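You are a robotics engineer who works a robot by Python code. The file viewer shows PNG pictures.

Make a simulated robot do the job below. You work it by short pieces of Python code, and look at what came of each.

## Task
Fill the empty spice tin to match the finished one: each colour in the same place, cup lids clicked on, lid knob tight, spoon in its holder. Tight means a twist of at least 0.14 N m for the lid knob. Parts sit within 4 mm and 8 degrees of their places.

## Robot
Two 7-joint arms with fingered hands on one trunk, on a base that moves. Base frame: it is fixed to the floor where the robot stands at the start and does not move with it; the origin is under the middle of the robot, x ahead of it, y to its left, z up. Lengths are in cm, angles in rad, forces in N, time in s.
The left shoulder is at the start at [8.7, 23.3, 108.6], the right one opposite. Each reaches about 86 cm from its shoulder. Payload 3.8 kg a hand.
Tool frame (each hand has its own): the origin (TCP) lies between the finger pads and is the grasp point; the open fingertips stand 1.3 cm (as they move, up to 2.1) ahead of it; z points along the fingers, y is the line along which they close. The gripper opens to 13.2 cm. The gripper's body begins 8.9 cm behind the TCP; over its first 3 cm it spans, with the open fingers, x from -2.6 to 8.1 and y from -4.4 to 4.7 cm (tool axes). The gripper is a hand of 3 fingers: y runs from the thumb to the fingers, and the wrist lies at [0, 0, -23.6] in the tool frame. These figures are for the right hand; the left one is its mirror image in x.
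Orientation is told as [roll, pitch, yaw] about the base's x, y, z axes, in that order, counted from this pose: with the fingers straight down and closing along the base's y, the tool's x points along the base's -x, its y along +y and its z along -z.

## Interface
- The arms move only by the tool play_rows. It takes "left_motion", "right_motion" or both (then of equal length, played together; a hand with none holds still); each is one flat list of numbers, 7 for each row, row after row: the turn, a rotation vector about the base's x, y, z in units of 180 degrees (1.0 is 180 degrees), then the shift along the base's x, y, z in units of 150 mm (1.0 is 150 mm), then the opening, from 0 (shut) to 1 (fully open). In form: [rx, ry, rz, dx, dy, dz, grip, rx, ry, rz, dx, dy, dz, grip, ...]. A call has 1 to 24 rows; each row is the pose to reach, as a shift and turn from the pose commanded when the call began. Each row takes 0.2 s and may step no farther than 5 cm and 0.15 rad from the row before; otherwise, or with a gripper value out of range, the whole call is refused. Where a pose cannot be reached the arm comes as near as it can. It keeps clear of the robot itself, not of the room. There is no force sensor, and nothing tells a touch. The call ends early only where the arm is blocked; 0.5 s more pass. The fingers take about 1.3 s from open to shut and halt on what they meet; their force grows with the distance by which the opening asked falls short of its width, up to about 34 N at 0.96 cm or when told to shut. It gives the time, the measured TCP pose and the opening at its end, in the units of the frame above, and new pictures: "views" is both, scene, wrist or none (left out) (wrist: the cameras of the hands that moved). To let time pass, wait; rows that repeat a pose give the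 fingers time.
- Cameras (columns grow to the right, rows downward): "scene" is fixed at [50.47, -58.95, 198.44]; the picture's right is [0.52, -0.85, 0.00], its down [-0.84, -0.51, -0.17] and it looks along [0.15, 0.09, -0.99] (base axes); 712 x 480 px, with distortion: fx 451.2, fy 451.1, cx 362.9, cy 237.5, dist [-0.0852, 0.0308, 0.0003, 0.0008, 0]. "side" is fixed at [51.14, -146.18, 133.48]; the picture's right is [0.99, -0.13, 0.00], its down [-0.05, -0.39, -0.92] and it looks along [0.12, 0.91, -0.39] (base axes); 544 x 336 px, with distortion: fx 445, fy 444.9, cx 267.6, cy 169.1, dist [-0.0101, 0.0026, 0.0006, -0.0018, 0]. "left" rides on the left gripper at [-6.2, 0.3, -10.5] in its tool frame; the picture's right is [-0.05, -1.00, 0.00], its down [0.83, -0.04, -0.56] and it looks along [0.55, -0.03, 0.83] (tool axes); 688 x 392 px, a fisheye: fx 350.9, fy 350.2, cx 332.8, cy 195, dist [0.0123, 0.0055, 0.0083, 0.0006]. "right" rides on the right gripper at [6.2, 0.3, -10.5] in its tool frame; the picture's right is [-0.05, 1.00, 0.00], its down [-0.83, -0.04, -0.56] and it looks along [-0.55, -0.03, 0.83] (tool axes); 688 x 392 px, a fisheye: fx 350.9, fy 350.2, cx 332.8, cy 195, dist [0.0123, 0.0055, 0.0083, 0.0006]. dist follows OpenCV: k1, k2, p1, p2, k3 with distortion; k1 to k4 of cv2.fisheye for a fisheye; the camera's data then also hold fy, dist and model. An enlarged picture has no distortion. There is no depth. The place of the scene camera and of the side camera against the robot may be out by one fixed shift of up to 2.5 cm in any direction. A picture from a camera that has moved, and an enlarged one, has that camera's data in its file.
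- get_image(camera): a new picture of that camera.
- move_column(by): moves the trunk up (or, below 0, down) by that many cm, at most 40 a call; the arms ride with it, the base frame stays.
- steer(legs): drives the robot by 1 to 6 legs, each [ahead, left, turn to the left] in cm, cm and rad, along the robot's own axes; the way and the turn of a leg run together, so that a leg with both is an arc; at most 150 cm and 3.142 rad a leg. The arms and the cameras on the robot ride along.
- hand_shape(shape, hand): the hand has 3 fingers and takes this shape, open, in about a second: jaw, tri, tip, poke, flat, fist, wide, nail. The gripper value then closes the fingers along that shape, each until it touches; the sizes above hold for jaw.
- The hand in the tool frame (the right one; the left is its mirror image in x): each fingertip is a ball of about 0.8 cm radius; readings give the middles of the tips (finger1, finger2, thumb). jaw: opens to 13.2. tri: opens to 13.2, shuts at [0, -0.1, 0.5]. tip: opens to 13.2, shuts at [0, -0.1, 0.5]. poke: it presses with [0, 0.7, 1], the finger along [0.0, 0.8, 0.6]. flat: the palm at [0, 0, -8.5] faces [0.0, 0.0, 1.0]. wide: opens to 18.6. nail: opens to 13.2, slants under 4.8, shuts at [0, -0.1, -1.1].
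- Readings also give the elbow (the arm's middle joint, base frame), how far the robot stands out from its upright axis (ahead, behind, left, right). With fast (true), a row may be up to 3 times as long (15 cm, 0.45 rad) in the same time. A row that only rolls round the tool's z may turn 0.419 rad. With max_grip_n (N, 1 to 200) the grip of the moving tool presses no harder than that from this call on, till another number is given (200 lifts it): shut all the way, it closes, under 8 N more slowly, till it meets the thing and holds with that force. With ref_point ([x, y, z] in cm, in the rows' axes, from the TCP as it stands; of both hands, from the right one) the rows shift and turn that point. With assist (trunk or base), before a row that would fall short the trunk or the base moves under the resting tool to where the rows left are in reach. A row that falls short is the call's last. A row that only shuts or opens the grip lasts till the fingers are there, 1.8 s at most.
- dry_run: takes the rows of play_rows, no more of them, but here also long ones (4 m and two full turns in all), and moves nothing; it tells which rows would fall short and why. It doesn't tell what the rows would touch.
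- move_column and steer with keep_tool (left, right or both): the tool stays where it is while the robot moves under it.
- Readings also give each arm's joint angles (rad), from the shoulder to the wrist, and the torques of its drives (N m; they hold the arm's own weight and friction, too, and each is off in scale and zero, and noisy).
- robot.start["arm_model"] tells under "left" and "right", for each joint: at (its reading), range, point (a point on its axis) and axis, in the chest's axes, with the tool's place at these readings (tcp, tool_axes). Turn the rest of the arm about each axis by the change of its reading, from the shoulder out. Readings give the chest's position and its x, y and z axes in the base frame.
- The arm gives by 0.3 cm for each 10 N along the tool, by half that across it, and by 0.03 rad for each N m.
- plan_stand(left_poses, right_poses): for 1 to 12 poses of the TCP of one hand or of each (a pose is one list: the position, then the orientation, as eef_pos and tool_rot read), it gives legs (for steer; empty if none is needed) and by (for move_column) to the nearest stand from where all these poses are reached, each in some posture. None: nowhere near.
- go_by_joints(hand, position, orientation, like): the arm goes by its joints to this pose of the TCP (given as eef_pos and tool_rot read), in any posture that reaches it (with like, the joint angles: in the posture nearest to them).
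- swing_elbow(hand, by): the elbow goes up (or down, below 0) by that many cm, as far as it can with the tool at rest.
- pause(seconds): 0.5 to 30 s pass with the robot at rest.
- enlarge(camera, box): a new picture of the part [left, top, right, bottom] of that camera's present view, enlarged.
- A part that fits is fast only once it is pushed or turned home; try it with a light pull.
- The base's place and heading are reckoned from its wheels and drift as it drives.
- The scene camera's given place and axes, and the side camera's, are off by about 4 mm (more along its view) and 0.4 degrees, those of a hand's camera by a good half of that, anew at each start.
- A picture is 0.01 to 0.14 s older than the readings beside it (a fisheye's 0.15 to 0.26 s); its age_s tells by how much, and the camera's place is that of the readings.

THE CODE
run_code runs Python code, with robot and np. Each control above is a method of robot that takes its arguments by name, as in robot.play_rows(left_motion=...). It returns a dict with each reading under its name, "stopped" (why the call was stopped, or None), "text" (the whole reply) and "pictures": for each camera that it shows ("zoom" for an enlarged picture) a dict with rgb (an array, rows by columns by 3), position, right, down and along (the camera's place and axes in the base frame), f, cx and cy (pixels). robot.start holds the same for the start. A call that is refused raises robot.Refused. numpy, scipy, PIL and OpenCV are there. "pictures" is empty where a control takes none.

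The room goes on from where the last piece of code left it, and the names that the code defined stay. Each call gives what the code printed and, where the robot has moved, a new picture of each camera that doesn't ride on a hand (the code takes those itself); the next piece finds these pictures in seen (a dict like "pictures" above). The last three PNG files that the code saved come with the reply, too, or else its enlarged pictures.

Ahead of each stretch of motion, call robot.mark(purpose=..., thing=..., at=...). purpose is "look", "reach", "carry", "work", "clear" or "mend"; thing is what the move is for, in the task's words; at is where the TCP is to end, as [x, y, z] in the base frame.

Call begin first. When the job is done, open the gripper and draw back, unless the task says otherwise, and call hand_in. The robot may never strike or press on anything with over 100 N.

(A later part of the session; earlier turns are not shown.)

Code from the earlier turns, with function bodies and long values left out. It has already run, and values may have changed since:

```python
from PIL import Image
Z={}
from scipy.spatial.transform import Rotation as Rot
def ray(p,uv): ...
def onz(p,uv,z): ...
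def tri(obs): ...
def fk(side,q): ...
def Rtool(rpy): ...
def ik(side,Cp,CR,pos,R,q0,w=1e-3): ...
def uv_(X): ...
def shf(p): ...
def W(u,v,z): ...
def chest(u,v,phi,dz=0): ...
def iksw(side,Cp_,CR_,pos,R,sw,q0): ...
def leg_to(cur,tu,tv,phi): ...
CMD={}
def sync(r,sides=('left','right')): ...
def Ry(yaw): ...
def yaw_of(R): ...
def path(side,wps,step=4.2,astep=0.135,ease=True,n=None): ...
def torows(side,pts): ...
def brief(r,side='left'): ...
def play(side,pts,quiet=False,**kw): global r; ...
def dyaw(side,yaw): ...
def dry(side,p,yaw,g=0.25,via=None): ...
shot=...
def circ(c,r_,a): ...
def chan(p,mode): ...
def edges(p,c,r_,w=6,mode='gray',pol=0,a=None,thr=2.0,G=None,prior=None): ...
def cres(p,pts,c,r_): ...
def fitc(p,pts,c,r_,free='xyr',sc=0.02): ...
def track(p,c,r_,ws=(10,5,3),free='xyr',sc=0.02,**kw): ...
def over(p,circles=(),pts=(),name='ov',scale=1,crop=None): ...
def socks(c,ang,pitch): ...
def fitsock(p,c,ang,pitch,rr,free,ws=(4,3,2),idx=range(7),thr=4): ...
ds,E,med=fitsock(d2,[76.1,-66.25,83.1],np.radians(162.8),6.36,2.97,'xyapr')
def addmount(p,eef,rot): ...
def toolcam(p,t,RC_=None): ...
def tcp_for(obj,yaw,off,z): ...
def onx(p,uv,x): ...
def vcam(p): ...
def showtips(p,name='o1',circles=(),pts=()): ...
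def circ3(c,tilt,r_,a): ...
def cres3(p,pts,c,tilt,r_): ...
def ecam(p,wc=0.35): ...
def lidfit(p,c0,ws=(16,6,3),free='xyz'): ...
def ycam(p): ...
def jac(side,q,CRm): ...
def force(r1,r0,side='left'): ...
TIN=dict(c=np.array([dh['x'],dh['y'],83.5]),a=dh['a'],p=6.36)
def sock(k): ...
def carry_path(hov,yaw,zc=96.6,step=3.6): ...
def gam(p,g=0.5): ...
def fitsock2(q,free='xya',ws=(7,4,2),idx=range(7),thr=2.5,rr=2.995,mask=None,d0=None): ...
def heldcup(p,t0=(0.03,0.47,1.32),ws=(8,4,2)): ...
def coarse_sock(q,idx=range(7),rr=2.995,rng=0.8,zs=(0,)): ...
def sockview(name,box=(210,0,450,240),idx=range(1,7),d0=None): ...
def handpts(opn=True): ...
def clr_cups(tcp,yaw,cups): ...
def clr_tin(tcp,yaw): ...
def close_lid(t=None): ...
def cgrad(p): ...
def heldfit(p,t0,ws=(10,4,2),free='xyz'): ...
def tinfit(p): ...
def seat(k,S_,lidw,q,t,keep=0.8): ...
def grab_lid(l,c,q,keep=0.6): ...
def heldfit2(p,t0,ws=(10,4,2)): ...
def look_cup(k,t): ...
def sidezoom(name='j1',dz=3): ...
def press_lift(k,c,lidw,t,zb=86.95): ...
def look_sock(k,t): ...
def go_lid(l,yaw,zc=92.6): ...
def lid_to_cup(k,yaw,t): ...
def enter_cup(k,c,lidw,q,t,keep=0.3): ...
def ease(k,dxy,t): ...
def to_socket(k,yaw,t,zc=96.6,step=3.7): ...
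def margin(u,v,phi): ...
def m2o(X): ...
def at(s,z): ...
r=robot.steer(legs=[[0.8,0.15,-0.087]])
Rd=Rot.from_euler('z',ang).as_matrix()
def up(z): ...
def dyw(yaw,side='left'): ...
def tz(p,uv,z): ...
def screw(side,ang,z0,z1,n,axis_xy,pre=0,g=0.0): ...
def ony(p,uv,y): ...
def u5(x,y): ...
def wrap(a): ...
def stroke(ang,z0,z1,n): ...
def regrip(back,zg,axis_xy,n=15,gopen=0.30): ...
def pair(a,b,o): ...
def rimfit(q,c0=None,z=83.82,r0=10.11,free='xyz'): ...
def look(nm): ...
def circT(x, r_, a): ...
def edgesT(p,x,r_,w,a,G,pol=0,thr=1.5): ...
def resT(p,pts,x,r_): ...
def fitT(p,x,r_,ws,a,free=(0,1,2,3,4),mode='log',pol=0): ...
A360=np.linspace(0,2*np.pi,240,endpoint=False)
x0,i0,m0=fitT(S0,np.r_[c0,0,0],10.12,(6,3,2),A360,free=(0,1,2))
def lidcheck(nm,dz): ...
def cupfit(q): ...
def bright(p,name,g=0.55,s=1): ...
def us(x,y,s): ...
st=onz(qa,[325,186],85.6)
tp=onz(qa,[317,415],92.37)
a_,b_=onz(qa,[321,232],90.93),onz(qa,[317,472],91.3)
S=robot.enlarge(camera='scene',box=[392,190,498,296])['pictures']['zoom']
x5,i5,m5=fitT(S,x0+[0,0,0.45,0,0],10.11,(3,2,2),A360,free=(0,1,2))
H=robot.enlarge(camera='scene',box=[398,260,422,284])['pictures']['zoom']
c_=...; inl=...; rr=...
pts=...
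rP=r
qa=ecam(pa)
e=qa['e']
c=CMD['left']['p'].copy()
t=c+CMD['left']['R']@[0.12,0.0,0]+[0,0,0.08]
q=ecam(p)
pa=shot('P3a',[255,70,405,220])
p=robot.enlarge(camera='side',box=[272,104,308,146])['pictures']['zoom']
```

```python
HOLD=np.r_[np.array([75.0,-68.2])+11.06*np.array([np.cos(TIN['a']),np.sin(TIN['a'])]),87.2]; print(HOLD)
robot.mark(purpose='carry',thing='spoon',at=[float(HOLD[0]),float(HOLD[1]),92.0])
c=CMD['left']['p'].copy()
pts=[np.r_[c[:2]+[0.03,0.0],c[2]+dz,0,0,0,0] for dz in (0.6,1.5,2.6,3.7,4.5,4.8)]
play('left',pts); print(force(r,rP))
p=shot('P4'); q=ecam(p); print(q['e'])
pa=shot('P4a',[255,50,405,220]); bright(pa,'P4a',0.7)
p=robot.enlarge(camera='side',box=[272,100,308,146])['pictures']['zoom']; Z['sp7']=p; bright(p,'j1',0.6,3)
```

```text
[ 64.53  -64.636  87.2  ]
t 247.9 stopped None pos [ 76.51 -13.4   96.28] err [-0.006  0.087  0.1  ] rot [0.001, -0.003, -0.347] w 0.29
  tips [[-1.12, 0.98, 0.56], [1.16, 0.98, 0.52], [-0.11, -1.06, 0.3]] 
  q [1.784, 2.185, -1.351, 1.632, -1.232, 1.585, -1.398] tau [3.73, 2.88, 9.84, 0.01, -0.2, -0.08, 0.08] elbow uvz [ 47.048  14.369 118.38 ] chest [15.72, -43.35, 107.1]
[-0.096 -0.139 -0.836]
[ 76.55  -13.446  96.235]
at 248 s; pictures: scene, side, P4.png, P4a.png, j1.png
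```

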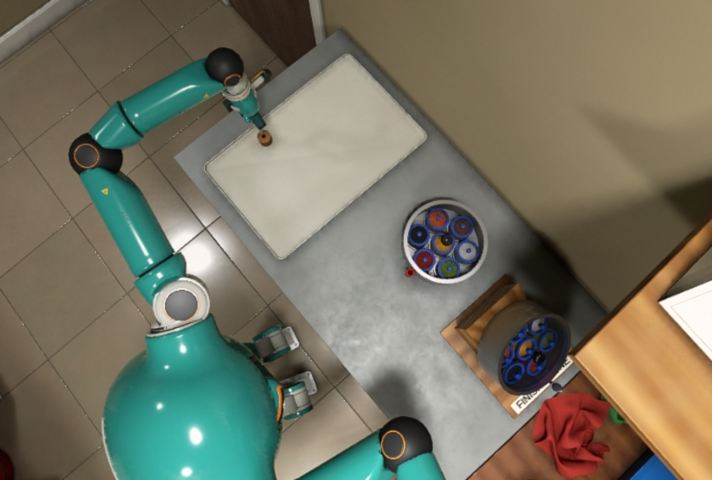

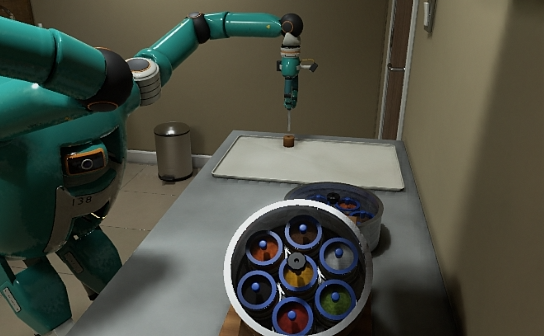

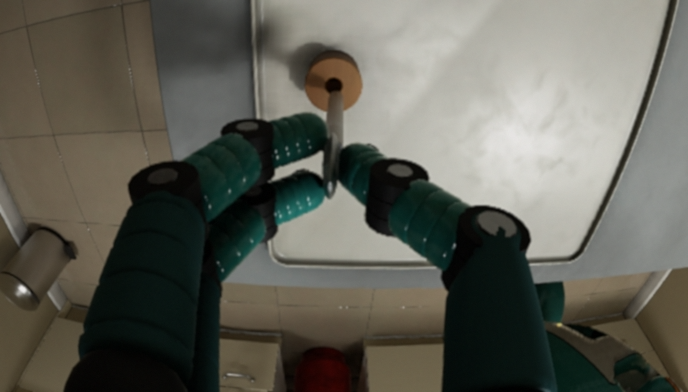

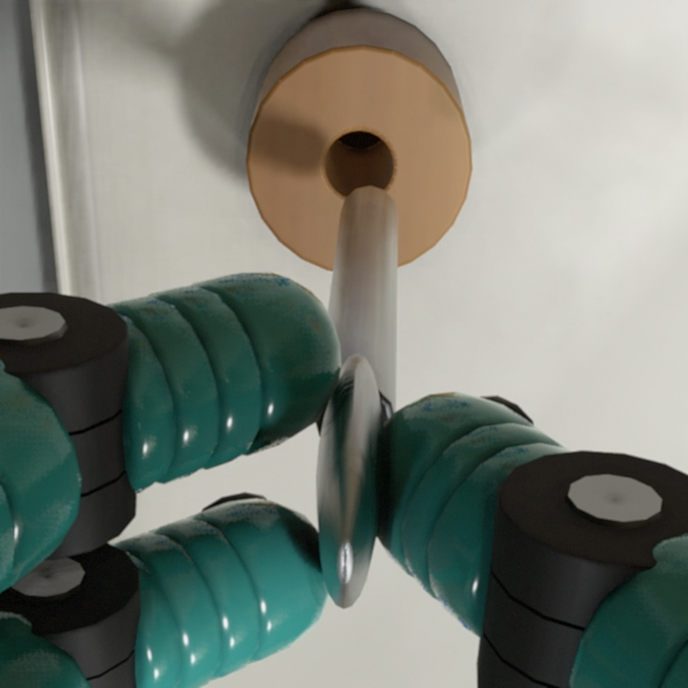

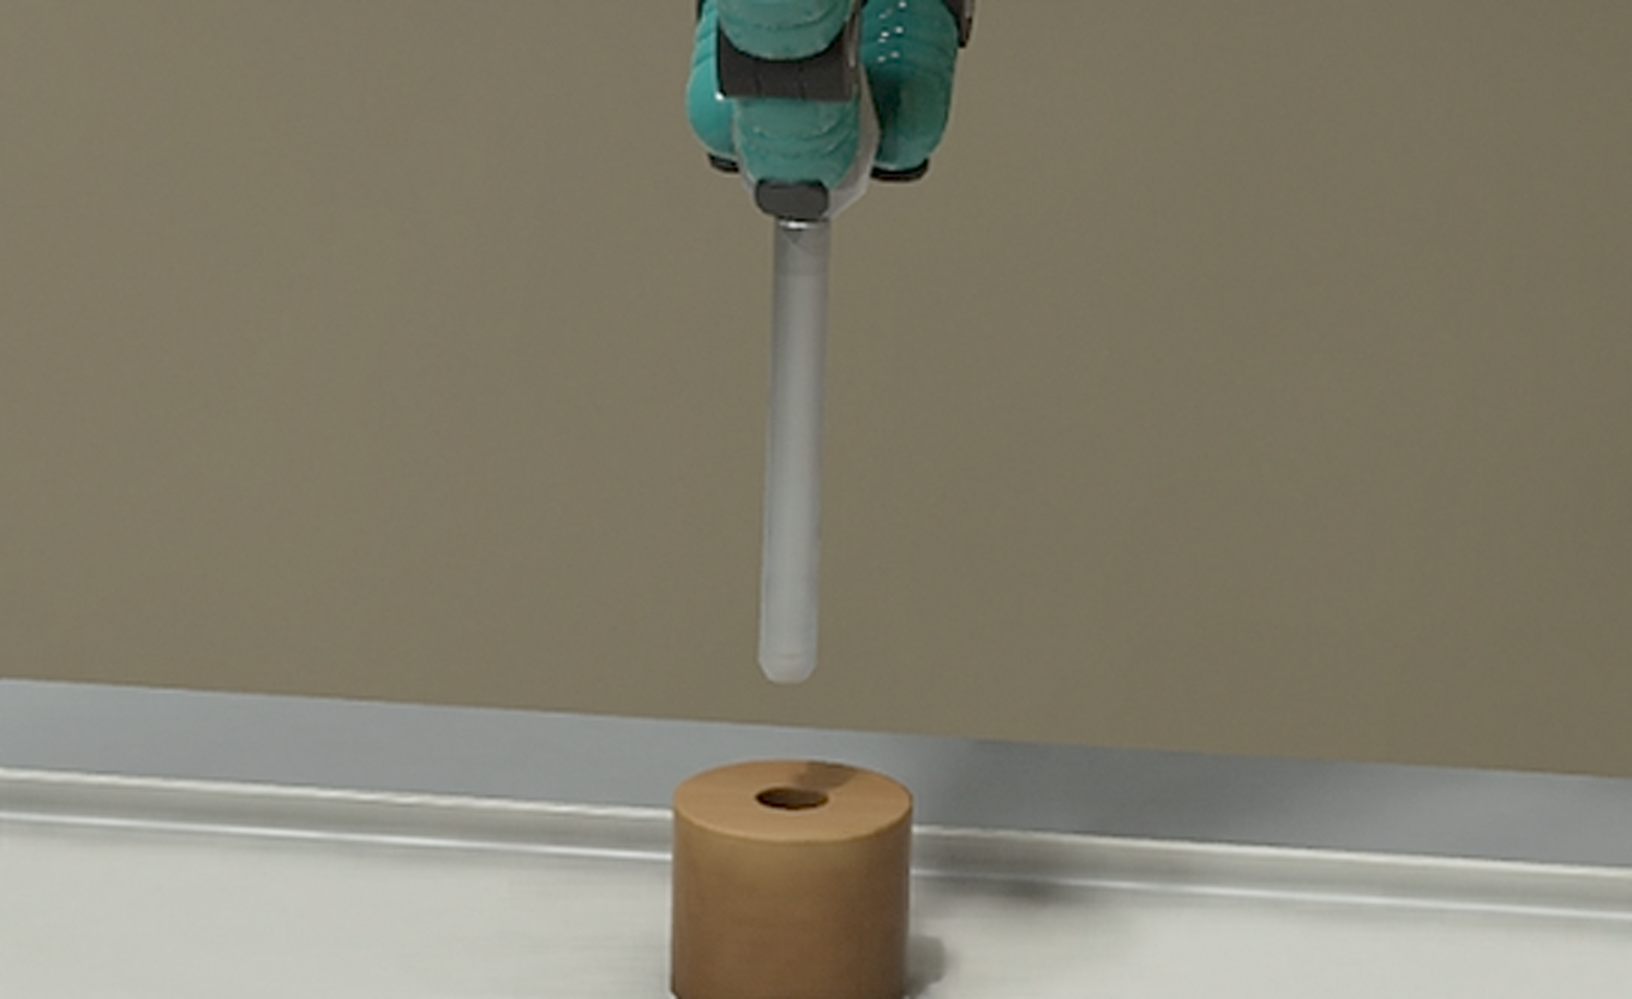

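```python
def spoontip(nm,uv_edge,zt=8.55):
    # near edge of the handle's end -> centre of the end, in tool axes
    return tz(Z[nm],uv_edge,zt)+[0.40,0,0]
tip=spoontip('P4a',[370,186]); print('tip in tool',tip,'hole',tz(Z['P4a'],[360,164],96.24-85.6),'top',tz(Z['P4a'],[346,565],-1.15))
YH=1.243; ph=tcp_for(HOLD,YH,tip[:2],99.2)
c=CMD['left']['p'].copy(); dv=dyw(YH)
pts=path('left',[(np.r_[75.8,-16.5,98.6],dv*0.05,0.),(np.r_[70.0,-40,100.5],dv*0.55,0.),(np.r_[ph[:2]+[0.3,2.0],99.9],dv,0.),(np.r_[ph[:2],99.35],dv,0.)],step=3.3)
k=pts[-1].copy(); k[2]=99.2; pts.append(k)
print(len(pts),robot.dry_run(left_motion=torows('left',pts))['text'].split('\n')[0])
play('left',pts)
p=shot('H1'); q=ecam(p); print(q['e'])
pa=shot('H1a',[280,30,390,150]); bright(pa,'H1a',0.7)
p=robot.enlarge(camera='side',box=[262,160,312,215])['pictures']['zoom']; Z['sh1']=p; bright(p,'j1',0.6,2)
p=robot.enlarge(camera='scene',box=[392,250,436,294])['pictures']['zoom']; Z['hh1']=p; bright(p,'j2',0.8,1)
pair('j1.png','j2.png','j3.png'); Image.open('H1a.png').save('H1a.png'); Image.open('H1.png').save('H1.png')
```

```text
tip in tool [ 0.097 -0.212  8.55 ] hole [-0.015 -0.09  10.64 ] top [-0.029  0.062 -1.15 ]
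19 every row is in reach
t 252.0 stopped None pos [ 64.4  -64.57  99.18] err [ 0.04  -0.094 -0.02 ] rot [0.0, 0.0, 1.247] w 0.28
  tips [[-1.12, 0.98, 0.56], [1.16, 0.98, 0.52], [-0.11, -1.06, 0.3]] 
  q [2.15, 0.93, -1.225, 1.433, -1.365, 1.777, 1.321] tau [17.39, 2.53, 9.46, 0.47, -0.18, -0.16, -0.06] elbow uvz [ 71.471 -13.491 116.39 ] chest [15.64, -43.24, 107.39]
[ 64.415 -64.538  99.192]
at 252 s; pictures: scene, side, j3.png, H1a.png, H1.png
```

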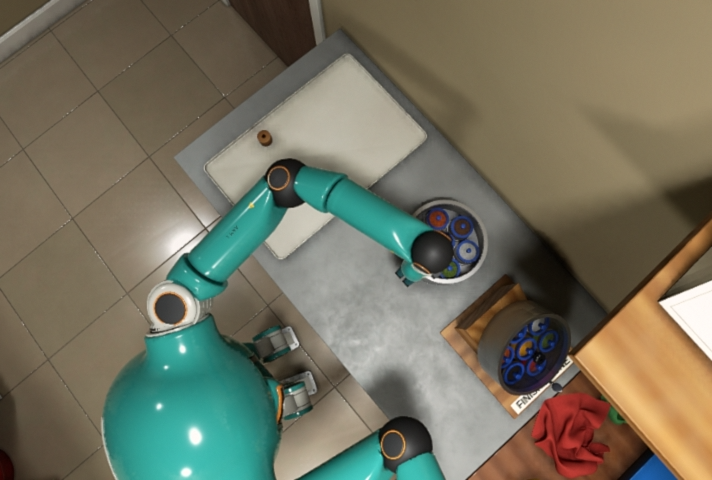

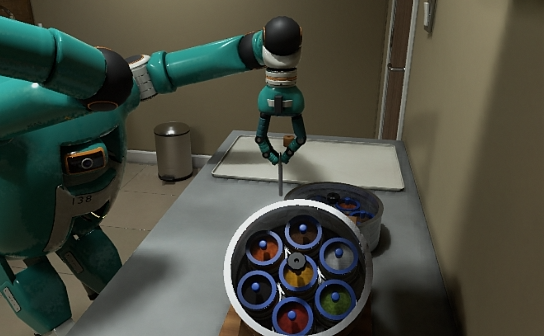

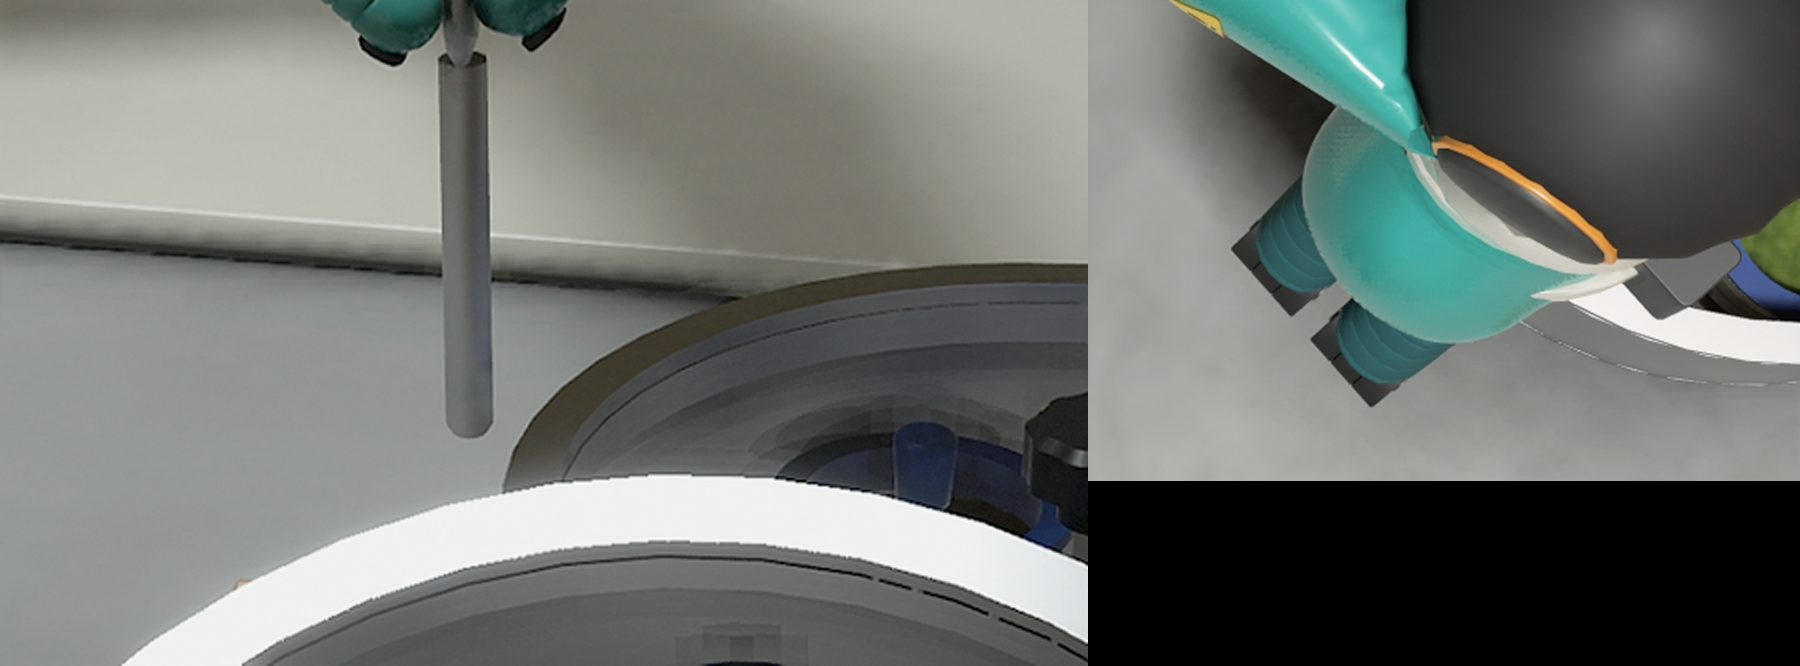

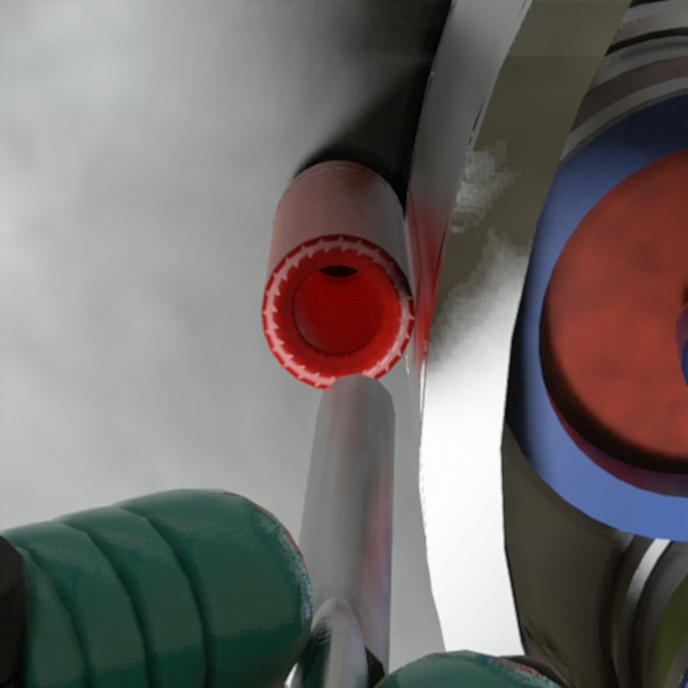

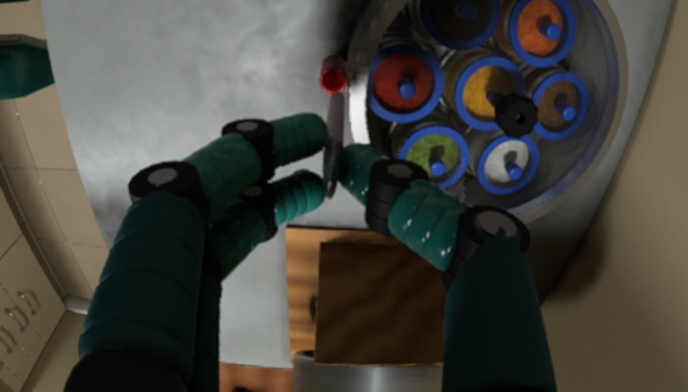

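```python
pa=Z['H1a']; qa=ecam(pa); e=qa['e']; Rt=qa['Rt']
tip=spoontip('H1a',[357,375]); print('tip',tip)
for z in (87.0,87.2,87.4):
    c_,rr,inl,med=track(qa,onz(qa,[339,313],z),0.92,ws=(6,3),free='xyr',mode='red',pol=-1,a=np.linspace(0,2*np.pi,90))
    print(z,c_,round(rr,3),len(inl),'in tool',Rt.T@(c_-e), 'bore',Rt.T@(onz(qa,[339,310],z-0.25)-e), np.linalg.norm(onz(qa,[293,310],z-.25)-onz(qa,[384,310],z-.25)))
q=ecam(Z['H1']); xl_,il,ml=fitT(q,np.r_[75.0,-68.2,89.9,0,0],10.21,(4,2,2),A360,free=(0,1,2)); print('lid',xl_,len(il),ml)
H=Z['h1']; c2,r2,inl,med=track(H,onz(H,[362,245],88.7),0.92,ws=(8,4),free='xyr',mode='red',pol=-1,a=np.linspace(-1.9,1.3,60)); print('scene r',r2,len(inl))
over(q,[(xl_[:3],10.21)],[il],name='o1',scale=2)
```

```text
tip [ 0.134 -0.276  8.55 ]
87.0 [ 64.483 -64.637  87.   ] 0.945 82 in tool [ 0.086 -0.096 12.191] bore [ 0.106 -0.118 12.441] 1.1415287664800158
87.2 [ 64.497 -64.585  87.2  ] 0.937 82 in tool [ 0.032 -0.092 11.992] bore [ 0.052 -0.115 12.242] 1.1315930746533316
87.4 [ 64.511 -64.533  87.4  ] 0.928 82 in tool [-0.022 -0.089 11.792] bore [-0.001 -0.111 12.042] 1.121657382826658
lid [ 75.033 -68.028  90.035   0.      0.   ] 117 0.24797060800407106
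scene r 0.9441283400401402 60
at 252 s; pictures: o1.png
```

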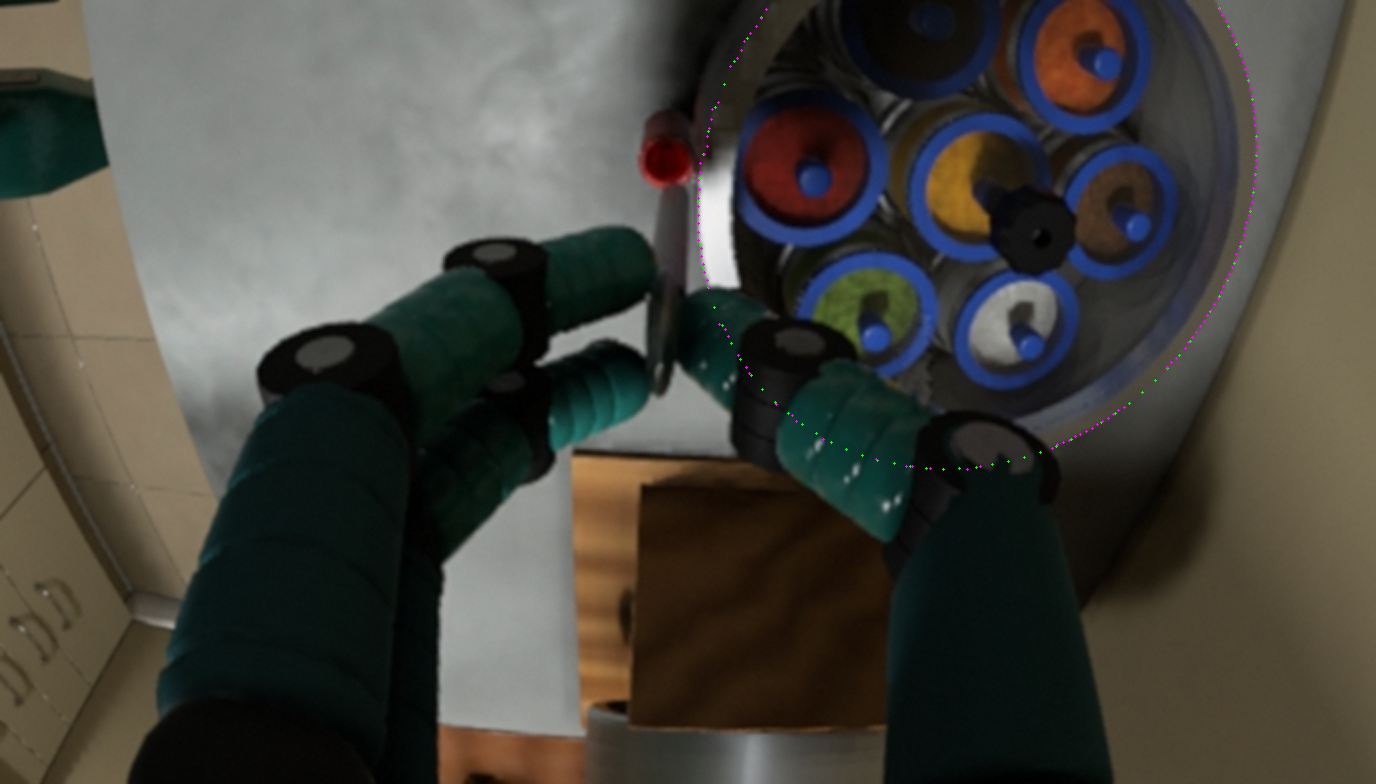

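```python
c=CMD['left']['p'].copy(); Rc=CMD['left']['R']; rv=Rc@np.array([-0.034,-0.015,0])
R2=Rot.from_rotvec(rv).as_matrix()@Rc; print('tip after turn',R2@np.array([0.134,-0.276,8.55]),'top',R2@np.array([-0.029,0.062,-1.15]))
t=c[:2]+(np.array([64.49,-64.61])-e[:2])-(R2@np.array([0.134,-0.276,8.55]))[:2]; print(t,c)
pts=[np.r_[c[:2]+(t-c[:2])*s,z,rv*s,0] for s,z in ((0.5,98.6),(1,97.6),(1,96.7),(1,96.0),(1,95.3),(1,94.4),(1,93.5),(1,92.9),(1,92.65))]
rH=r; play('left',pts); print(force(r,rH))
p=shot('H2'); q=ecam(p); print(q['e'])
pa=shot('H2a',[255,50,405,220]); bright(pa,'H2a',0.7)
p=robot.enlarge(camera='side',box=[262,160,312,215])['pictures']['zoom']; Z['sh2']=p; bright(p,'j1',0.6,2)
```

```text
tip after turn [-0.016 -0.001 -8.555] top [-0.018  0.018  1.152]
[ 64.451 -64.547] [ 64.36  -64.476  99.2  ]
t 254.0 stopped None pos [ 64.43 -64.57  92.51] err [-0.021 -0.023 -0.14 ] rot [0.031, -0.019, 1.249] w 0.25
  tips [[-1.12, 0.98, 0.56], [1.16, 0.98, 0.52], [-0.06, -0.94, 0.4]] 
  q [2.042, 0.911, -1.26, 1.459, -1.414, 1.693, 1.325] tau [18.35, 2.3, 9.49, 1.13, -0.21, -0.17, -0.03] elbow uvz [ 72.087 -13.825 112.9  ] chest [15.64, -43.26, 107.39]
[ 0.028  0.111 -1.001]
[ 64.445 -64.6    92.52 ]
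at 254 s; pictures: scene, side, H2.png, H2a.png, j1.png
```

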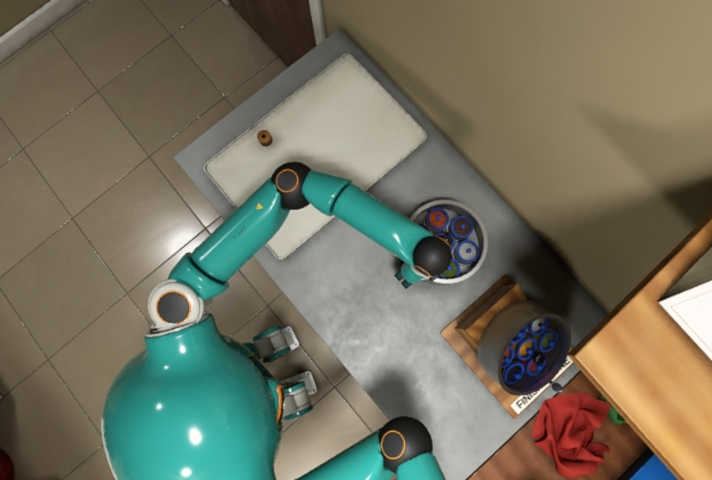

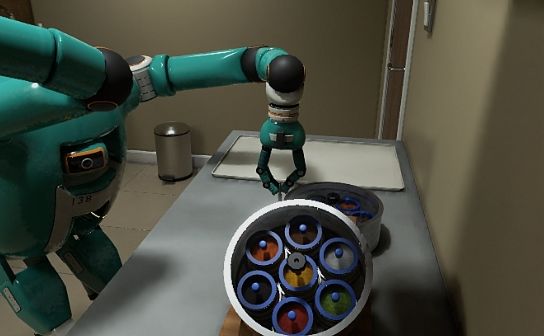

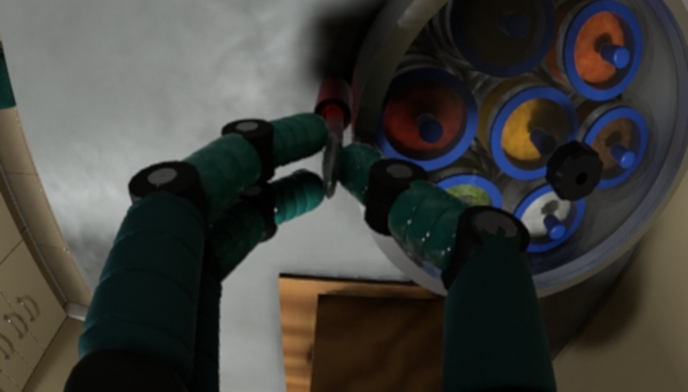

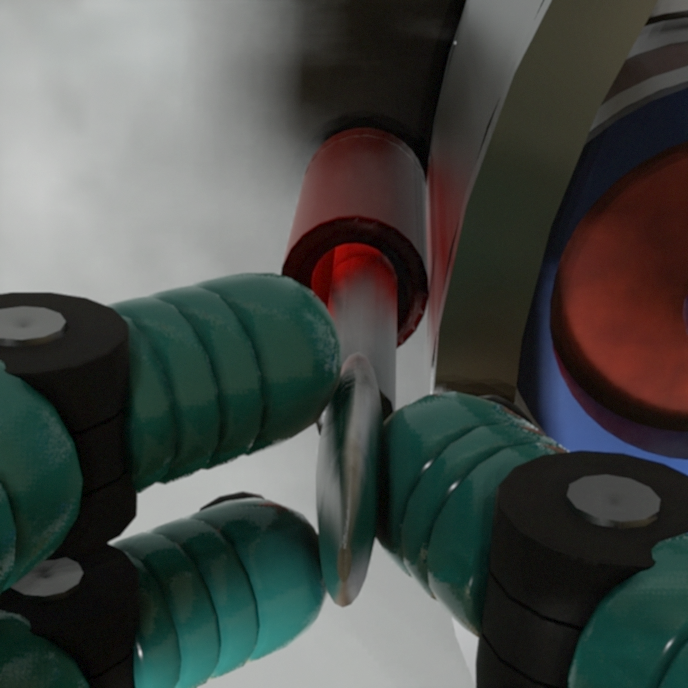

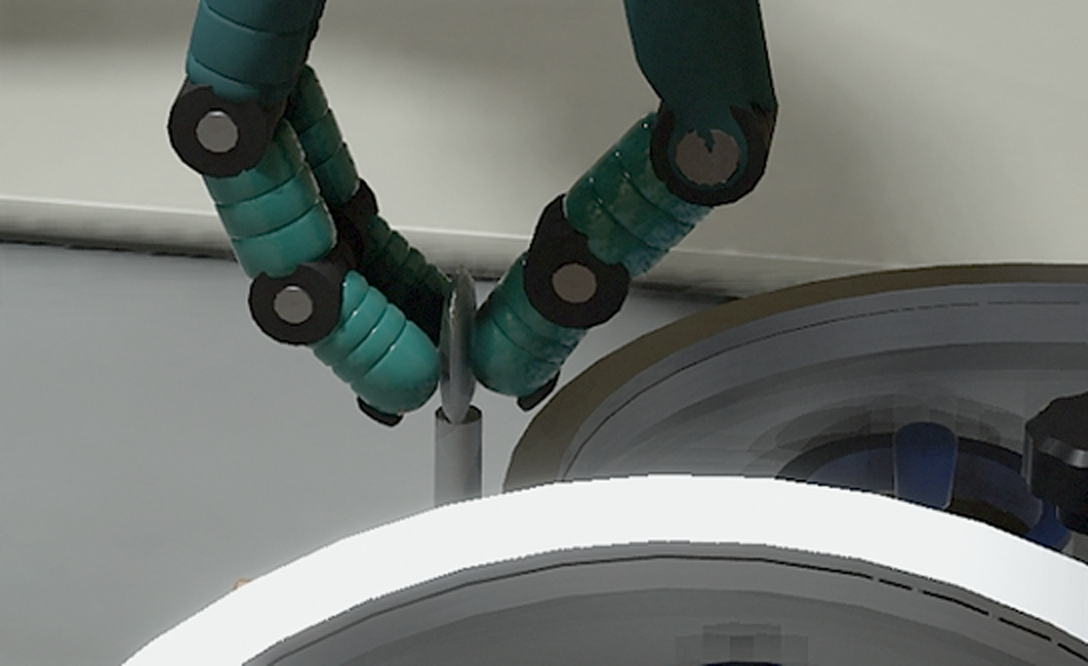

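```python
qa=ecam(Z['H2a']); d=ray(qa,[362,128])[0]; hc=np.array([64.49,-64.61]); 
zs=np.linspace(82,84.5,251); P=qa['position']+d*((zs-qa['position'][2])/d[2])[:,None]; print('holder foot z',zs[np.argmin(np.abs(np.linalg.norm(P[:,:2]-hc,axis=1)-0.94))])
print('mouth',onz(qa,[355,287],87.15))
c=CMD['left']['p'].copy(); rH=r
play('left',[np.r_[c[:2],z,0,0,0,0] for z in (92.3,92.05,91.9)]); print(force(r,rH))
p=shot('H3'); q=ecam(p); print(q['e'])
pa=shot('H3a',[255,50,405,220]); bright(pa,'H3a',0.7)
p=robot.enlarge(camera='side',box=[262,160,312,215])['pictures']['zoom']; Z['sh3']=p; bright(p,'j1',0.6,2)
```

```text
holder foot z 82.49
mouth [ 64.322 -64.473  87.15 ]
t 255.1 stopped None pos [ 64.43 -64.49  92.07] err [-0.021  0.057  0.17 ] rot [0.031, -0.019, 1.249] w 0.25
  tips [[-1.12, 0.98, 0.56], [1.16, 0.98, 0.52], [-0.06, -0.94, 0.4]] 
  q [2.032, 0.915, -1.262, 1.47, -1.421, 1.682, 1.326] tau [15.85, 2.38, 8.74, 0.82, -0.2, -0.08, 0.05] elbow uvz [ 72.315 -13.433 112.55 ] chest [15.62, -43.25, 107.39]
[-0.036 -0.51   3.66 ]
[ 64.472 -64.492  92.027]
at 255 s; pictures: scene, side, H3.png, H3a.png, j1.png
```

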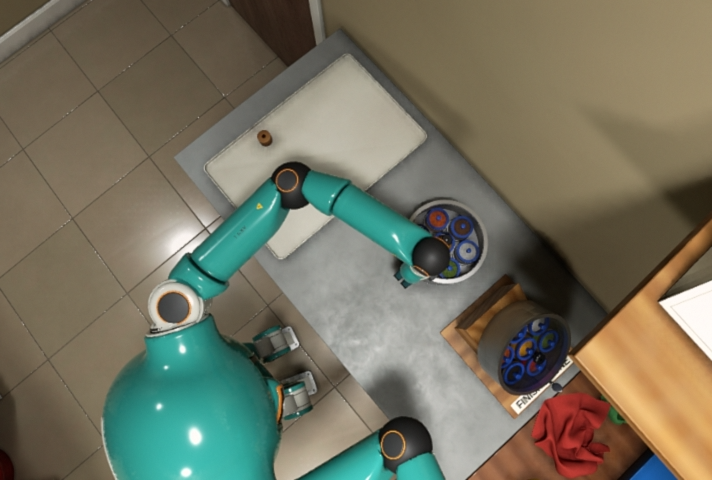

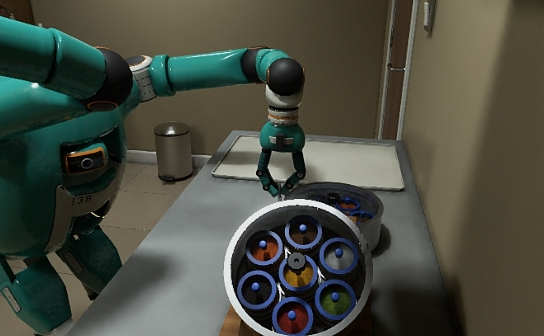

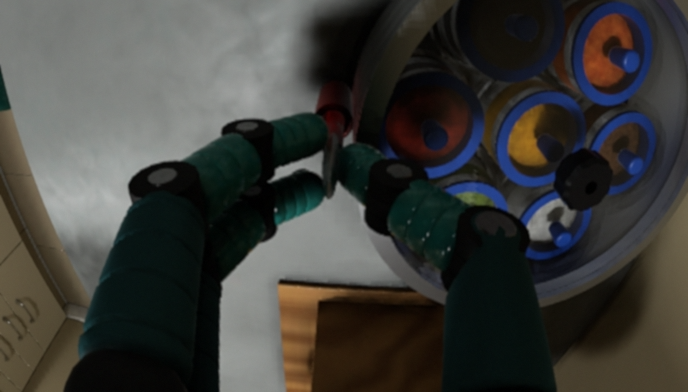

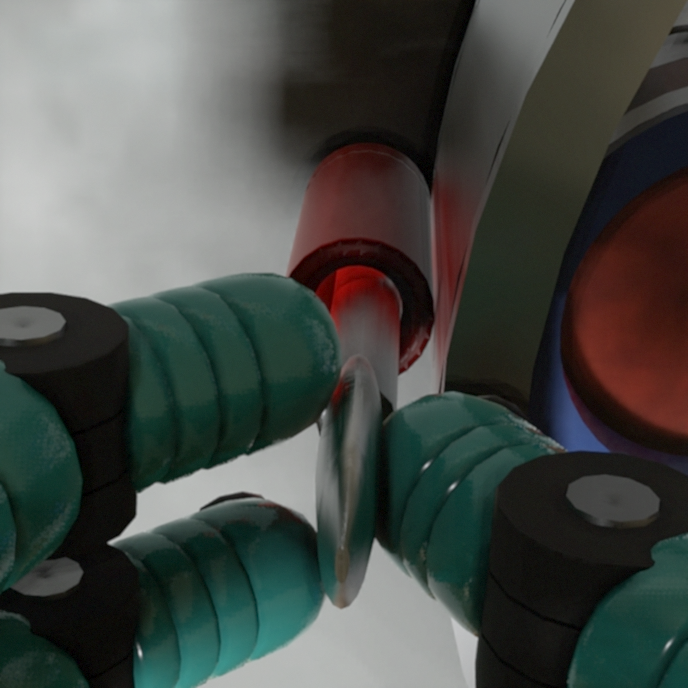

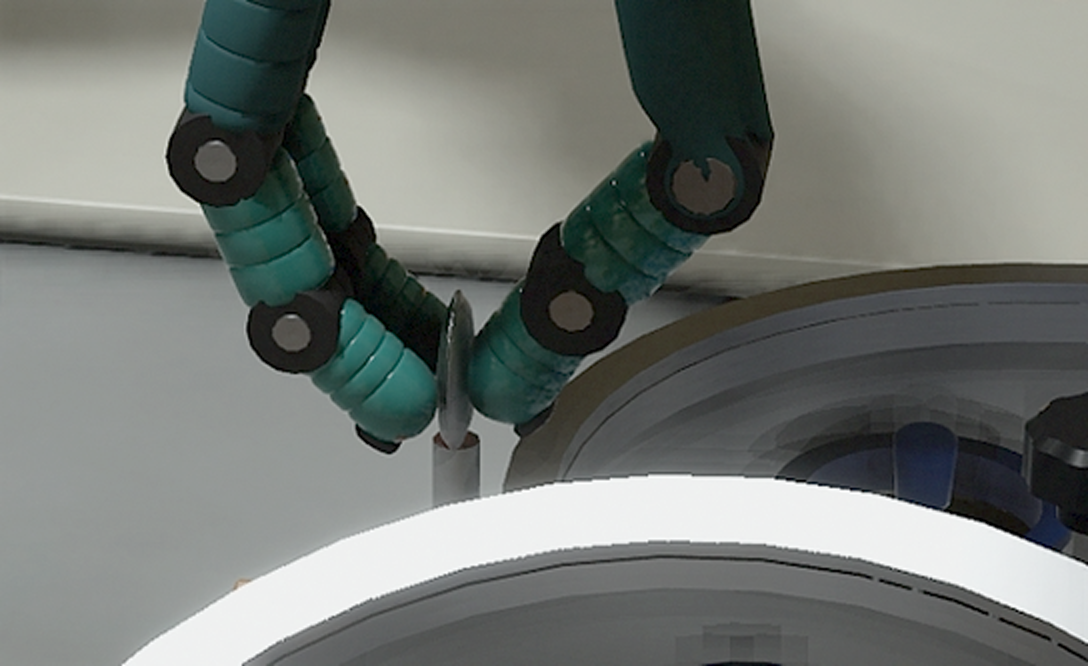

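```python
c=CMD['left']['p'].copy(); END=np.array([55.0,-44.0,104.0])
robot.mark(purpose='clear',thing='spoon',at=[float(x) for x in END])
dv=Rot.from_matrix(Ry(1.243)@CMD['left']['R'].T).as_rotvec()
pre=[np.r_[c[:2],92.15,0,0,0,0.0],np.r_[c[:2],92.15,0,0,0,0.2]]
sv_=dict(CMD['left']); CMD['left']['p']=np.r_[c[:2],92.15]; CMD['left']['g']=0.2
pts=path('left',[(np.r_[c[:2],95.6],dv*0,0.25),(np.r_[c[:2]+[-1.0,2.0],99.3],dv*0.3,0.5),(END,dv,1.0)],step=3.4)
CMD['left'].update(sv_)
pts=pre+pts
print(len(pts),robot.dry_run(left_motion=torows('left',pts))['text'].split('\n')[0])
play('left',pts,max_grip_n=200)
p=robot.enlarge(camera='side',box=[262,160,312,215])['pictures']['zoom']; Z['sh4']=p; bright(p,'j1',0.6,2)
S=robot.enlarge(camera='scene',box=[392,190,498,296])['pictures']['zoom']; Z['t6']=S; bright(S,'t6',0.8,1.5)
H=robot.enlarge(camera='scene',box=[398,256,426,284])['pictures']['zoom']; Z['h2']=H; bright(H,'j2',0.8,1.5)
```

```text
12 every row is in reach
t 258.8 stopped None pos [ 55.19 -43.82 103.95] err [ 0.19  0.18 -0.05] rot [0.001, 0.001, 1.247] w 13.01
  tips [[-1.19, 7.3, 0.55], [1.18, 7.3, 0.48], [-0.01, -7.51, 0.42]] 
  q [2.147, 1.534, -1.016, 2.197, -1.007, 1.817, 1.573] tau [9.41, -0.66, 7.27, -1.95, 0.06, 0.11, -0.03] elbow uvz [ 64.036   3.894 119.06 ] chest [15.68, -43.31, 107.46]
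at 259 s; pictures: scene, side, j1.png, t6.png, j2.png
```

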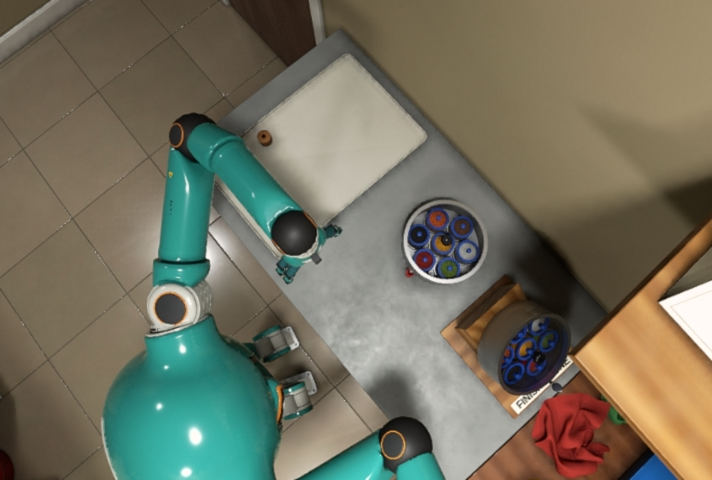

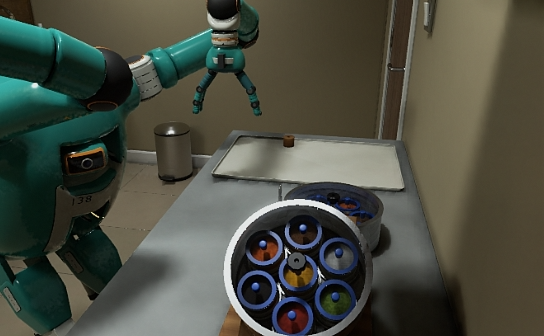

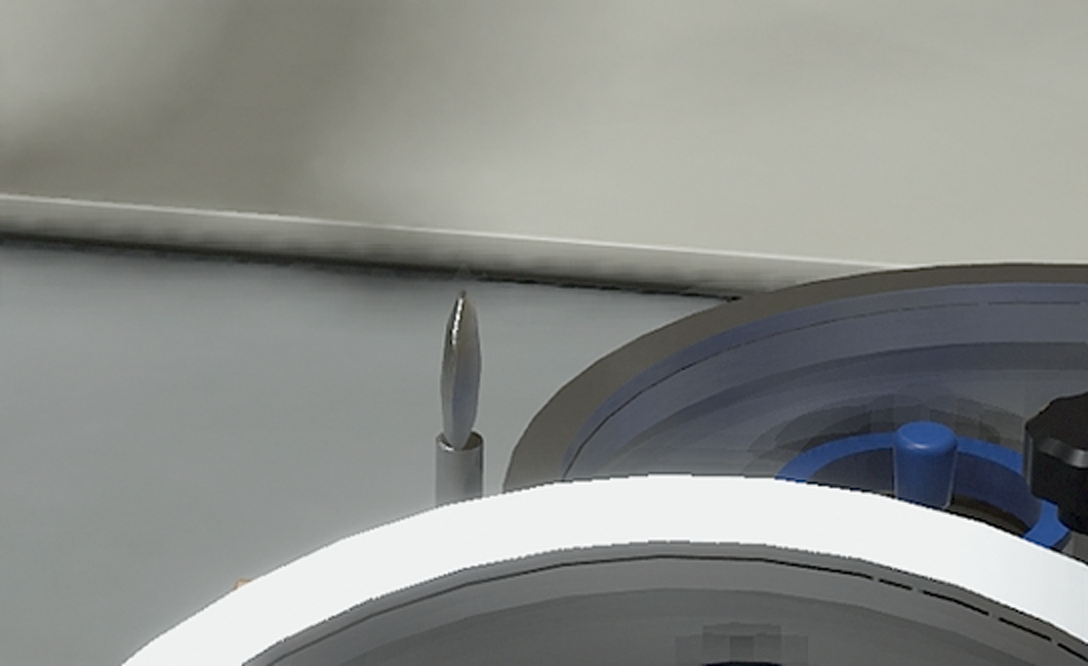

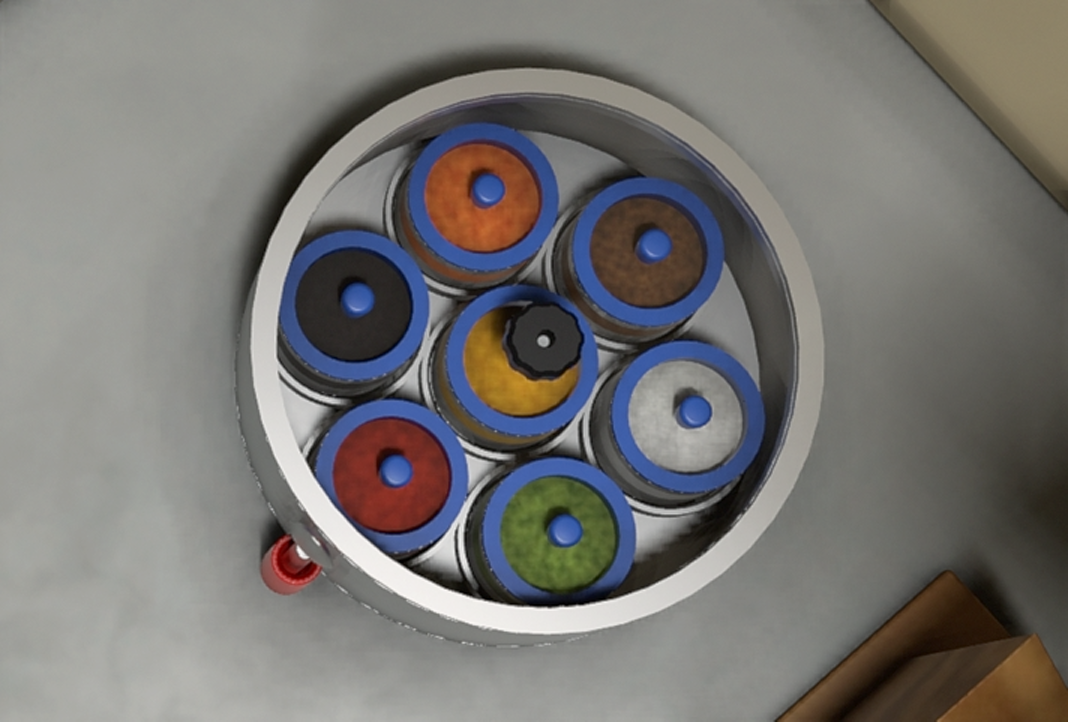

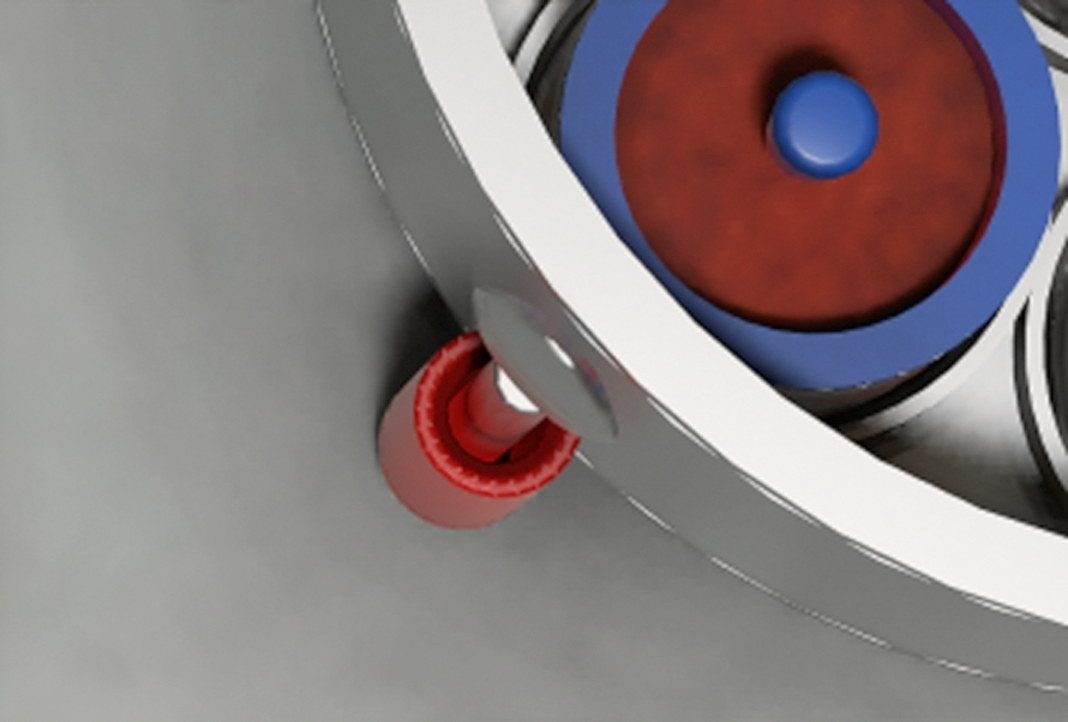

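```python
H=Z['h2']; J=Z['sh4']
top,e_=tri([(H,us(560,352,1.5)),(J,us(461,310,2))]); print('spoon top',top,e_)
Kz=robot.enlarge(camera='side',box=[312,180,356,216])['pictures']['zoom']; bright(Kz,'j1',0.6,2)
mouth=onz(H,us(499,413,1.5),top[2]-6.1); print('lean over the mouth',(onz(H,us(560,352,1.5),top[2])-mouth), 'deg',np.degrees(np.linalg.norm((onz(H,us(560,352,1.5),top[2])-mouth)[:2])/6.1))
a_,b_=onz(H,us(474,288,1.5),top[2]-1.45),onz(H,us(616,440,1.5),top[2]-1.45); d=(a_-b_); print('bowl width dir',np.degrees(np.arctan2(d[1],d[0])),'tangent',np.degrees(ds['a'])-90)
S=Z['t6']; print('lid',fitT(S,x0+[0,0,0.45,0,0],10.21,(3,2,2),A360,free=(0,1,2))[0]-x0)
kn={'yellow':(527,354),'red':(396,470),'green':(565,530),'white':(695,411),'brown':(654,244),'orange':(488,188),'black':(357,298)}
for k,uv in kn.items():
    if k=='yellow': P=onz(Z['t1'],us(*uv,1.5),x0[2]-1.0)
    else: P=onz(S,us(*uv,1.5),x0[2]-1.0)
    d=(P-x0[:3])[:2]; print(k,round(float(np.linalg.norm(d)),2),round(float(np.degrees(np.arctan2(d[1],d[0]))),1))
now=robot.get_image(camera='scene')['pictures']['scene']; st=robot.start['pictures']['scene']
C=np.hstack([np.asarray(st['rgb']),np.asarray(now['rgb'])]).astype(np.uint8); Image.fromarray(C).save('cmp.png')
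```

```text
spoon top [ 65.266 -63.413  94.058] [0.28386391330995286, 0.28386391330994887]
lean over the mouth [0.057 0.027 6.1  ] deg 0.5920275133923667
bowl width dir 73.77925424223672 tangent 72.30074928228242
lid [ 0.083 -0.004  0.507  0.     0.   ]
yellow 0.04 84.9
red 6.41 162.1
green 6.45 -138.5
white 6.29 -77.7
brown 6.22 -17.8
orange 6.28 43.0
black 6.47 102.6
at 259 s; pictures: j1.png, cmp.png
```

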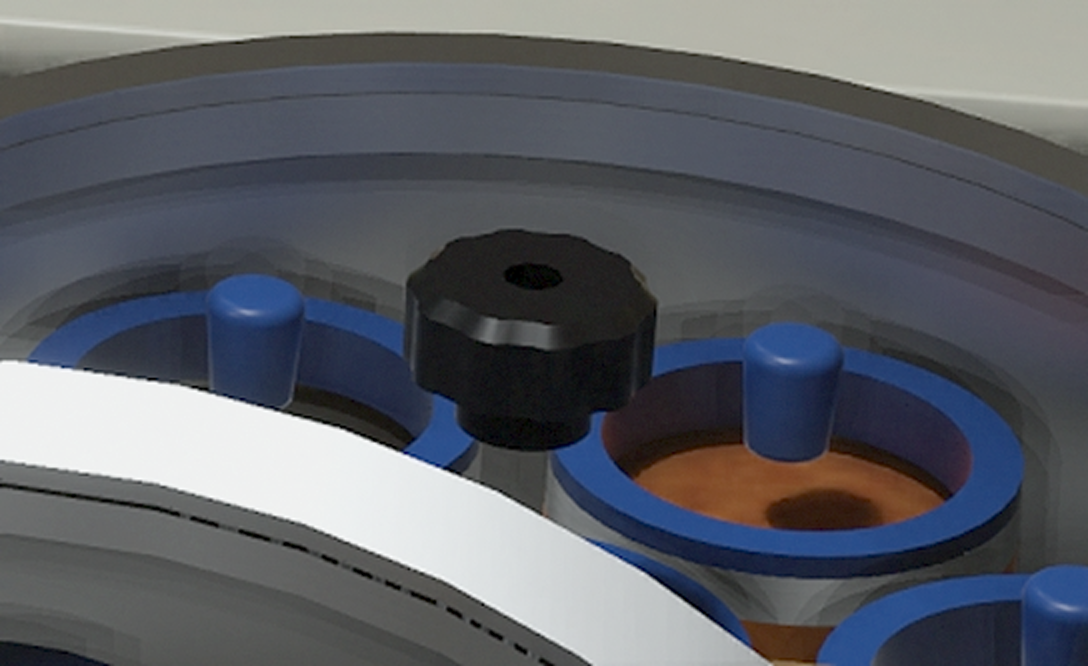

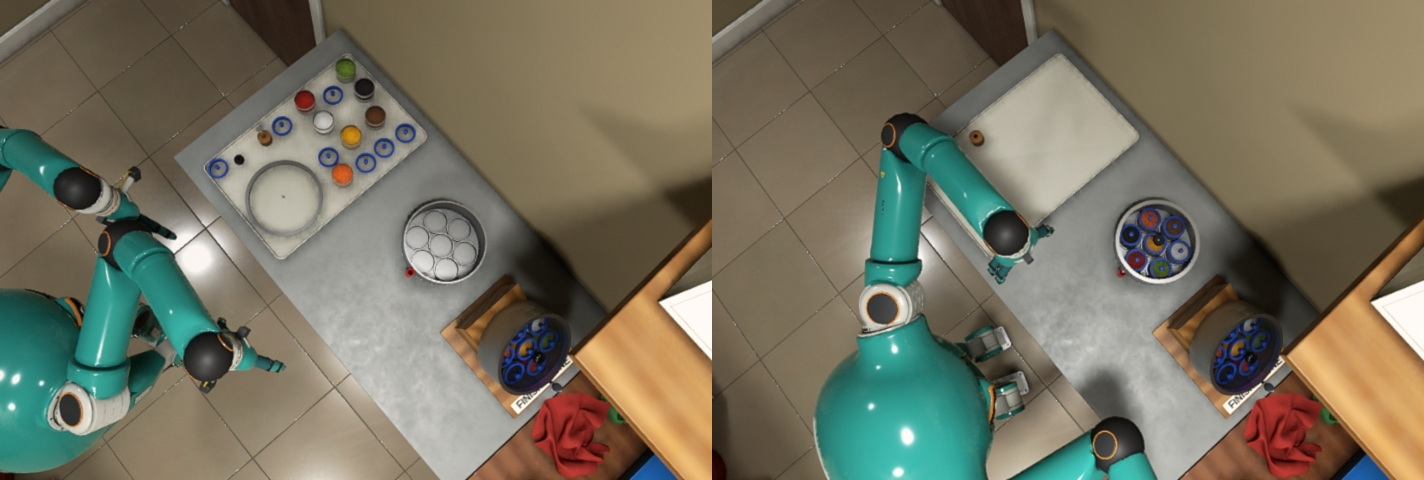

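Request:
hand_in()

```text
Handed in.
```

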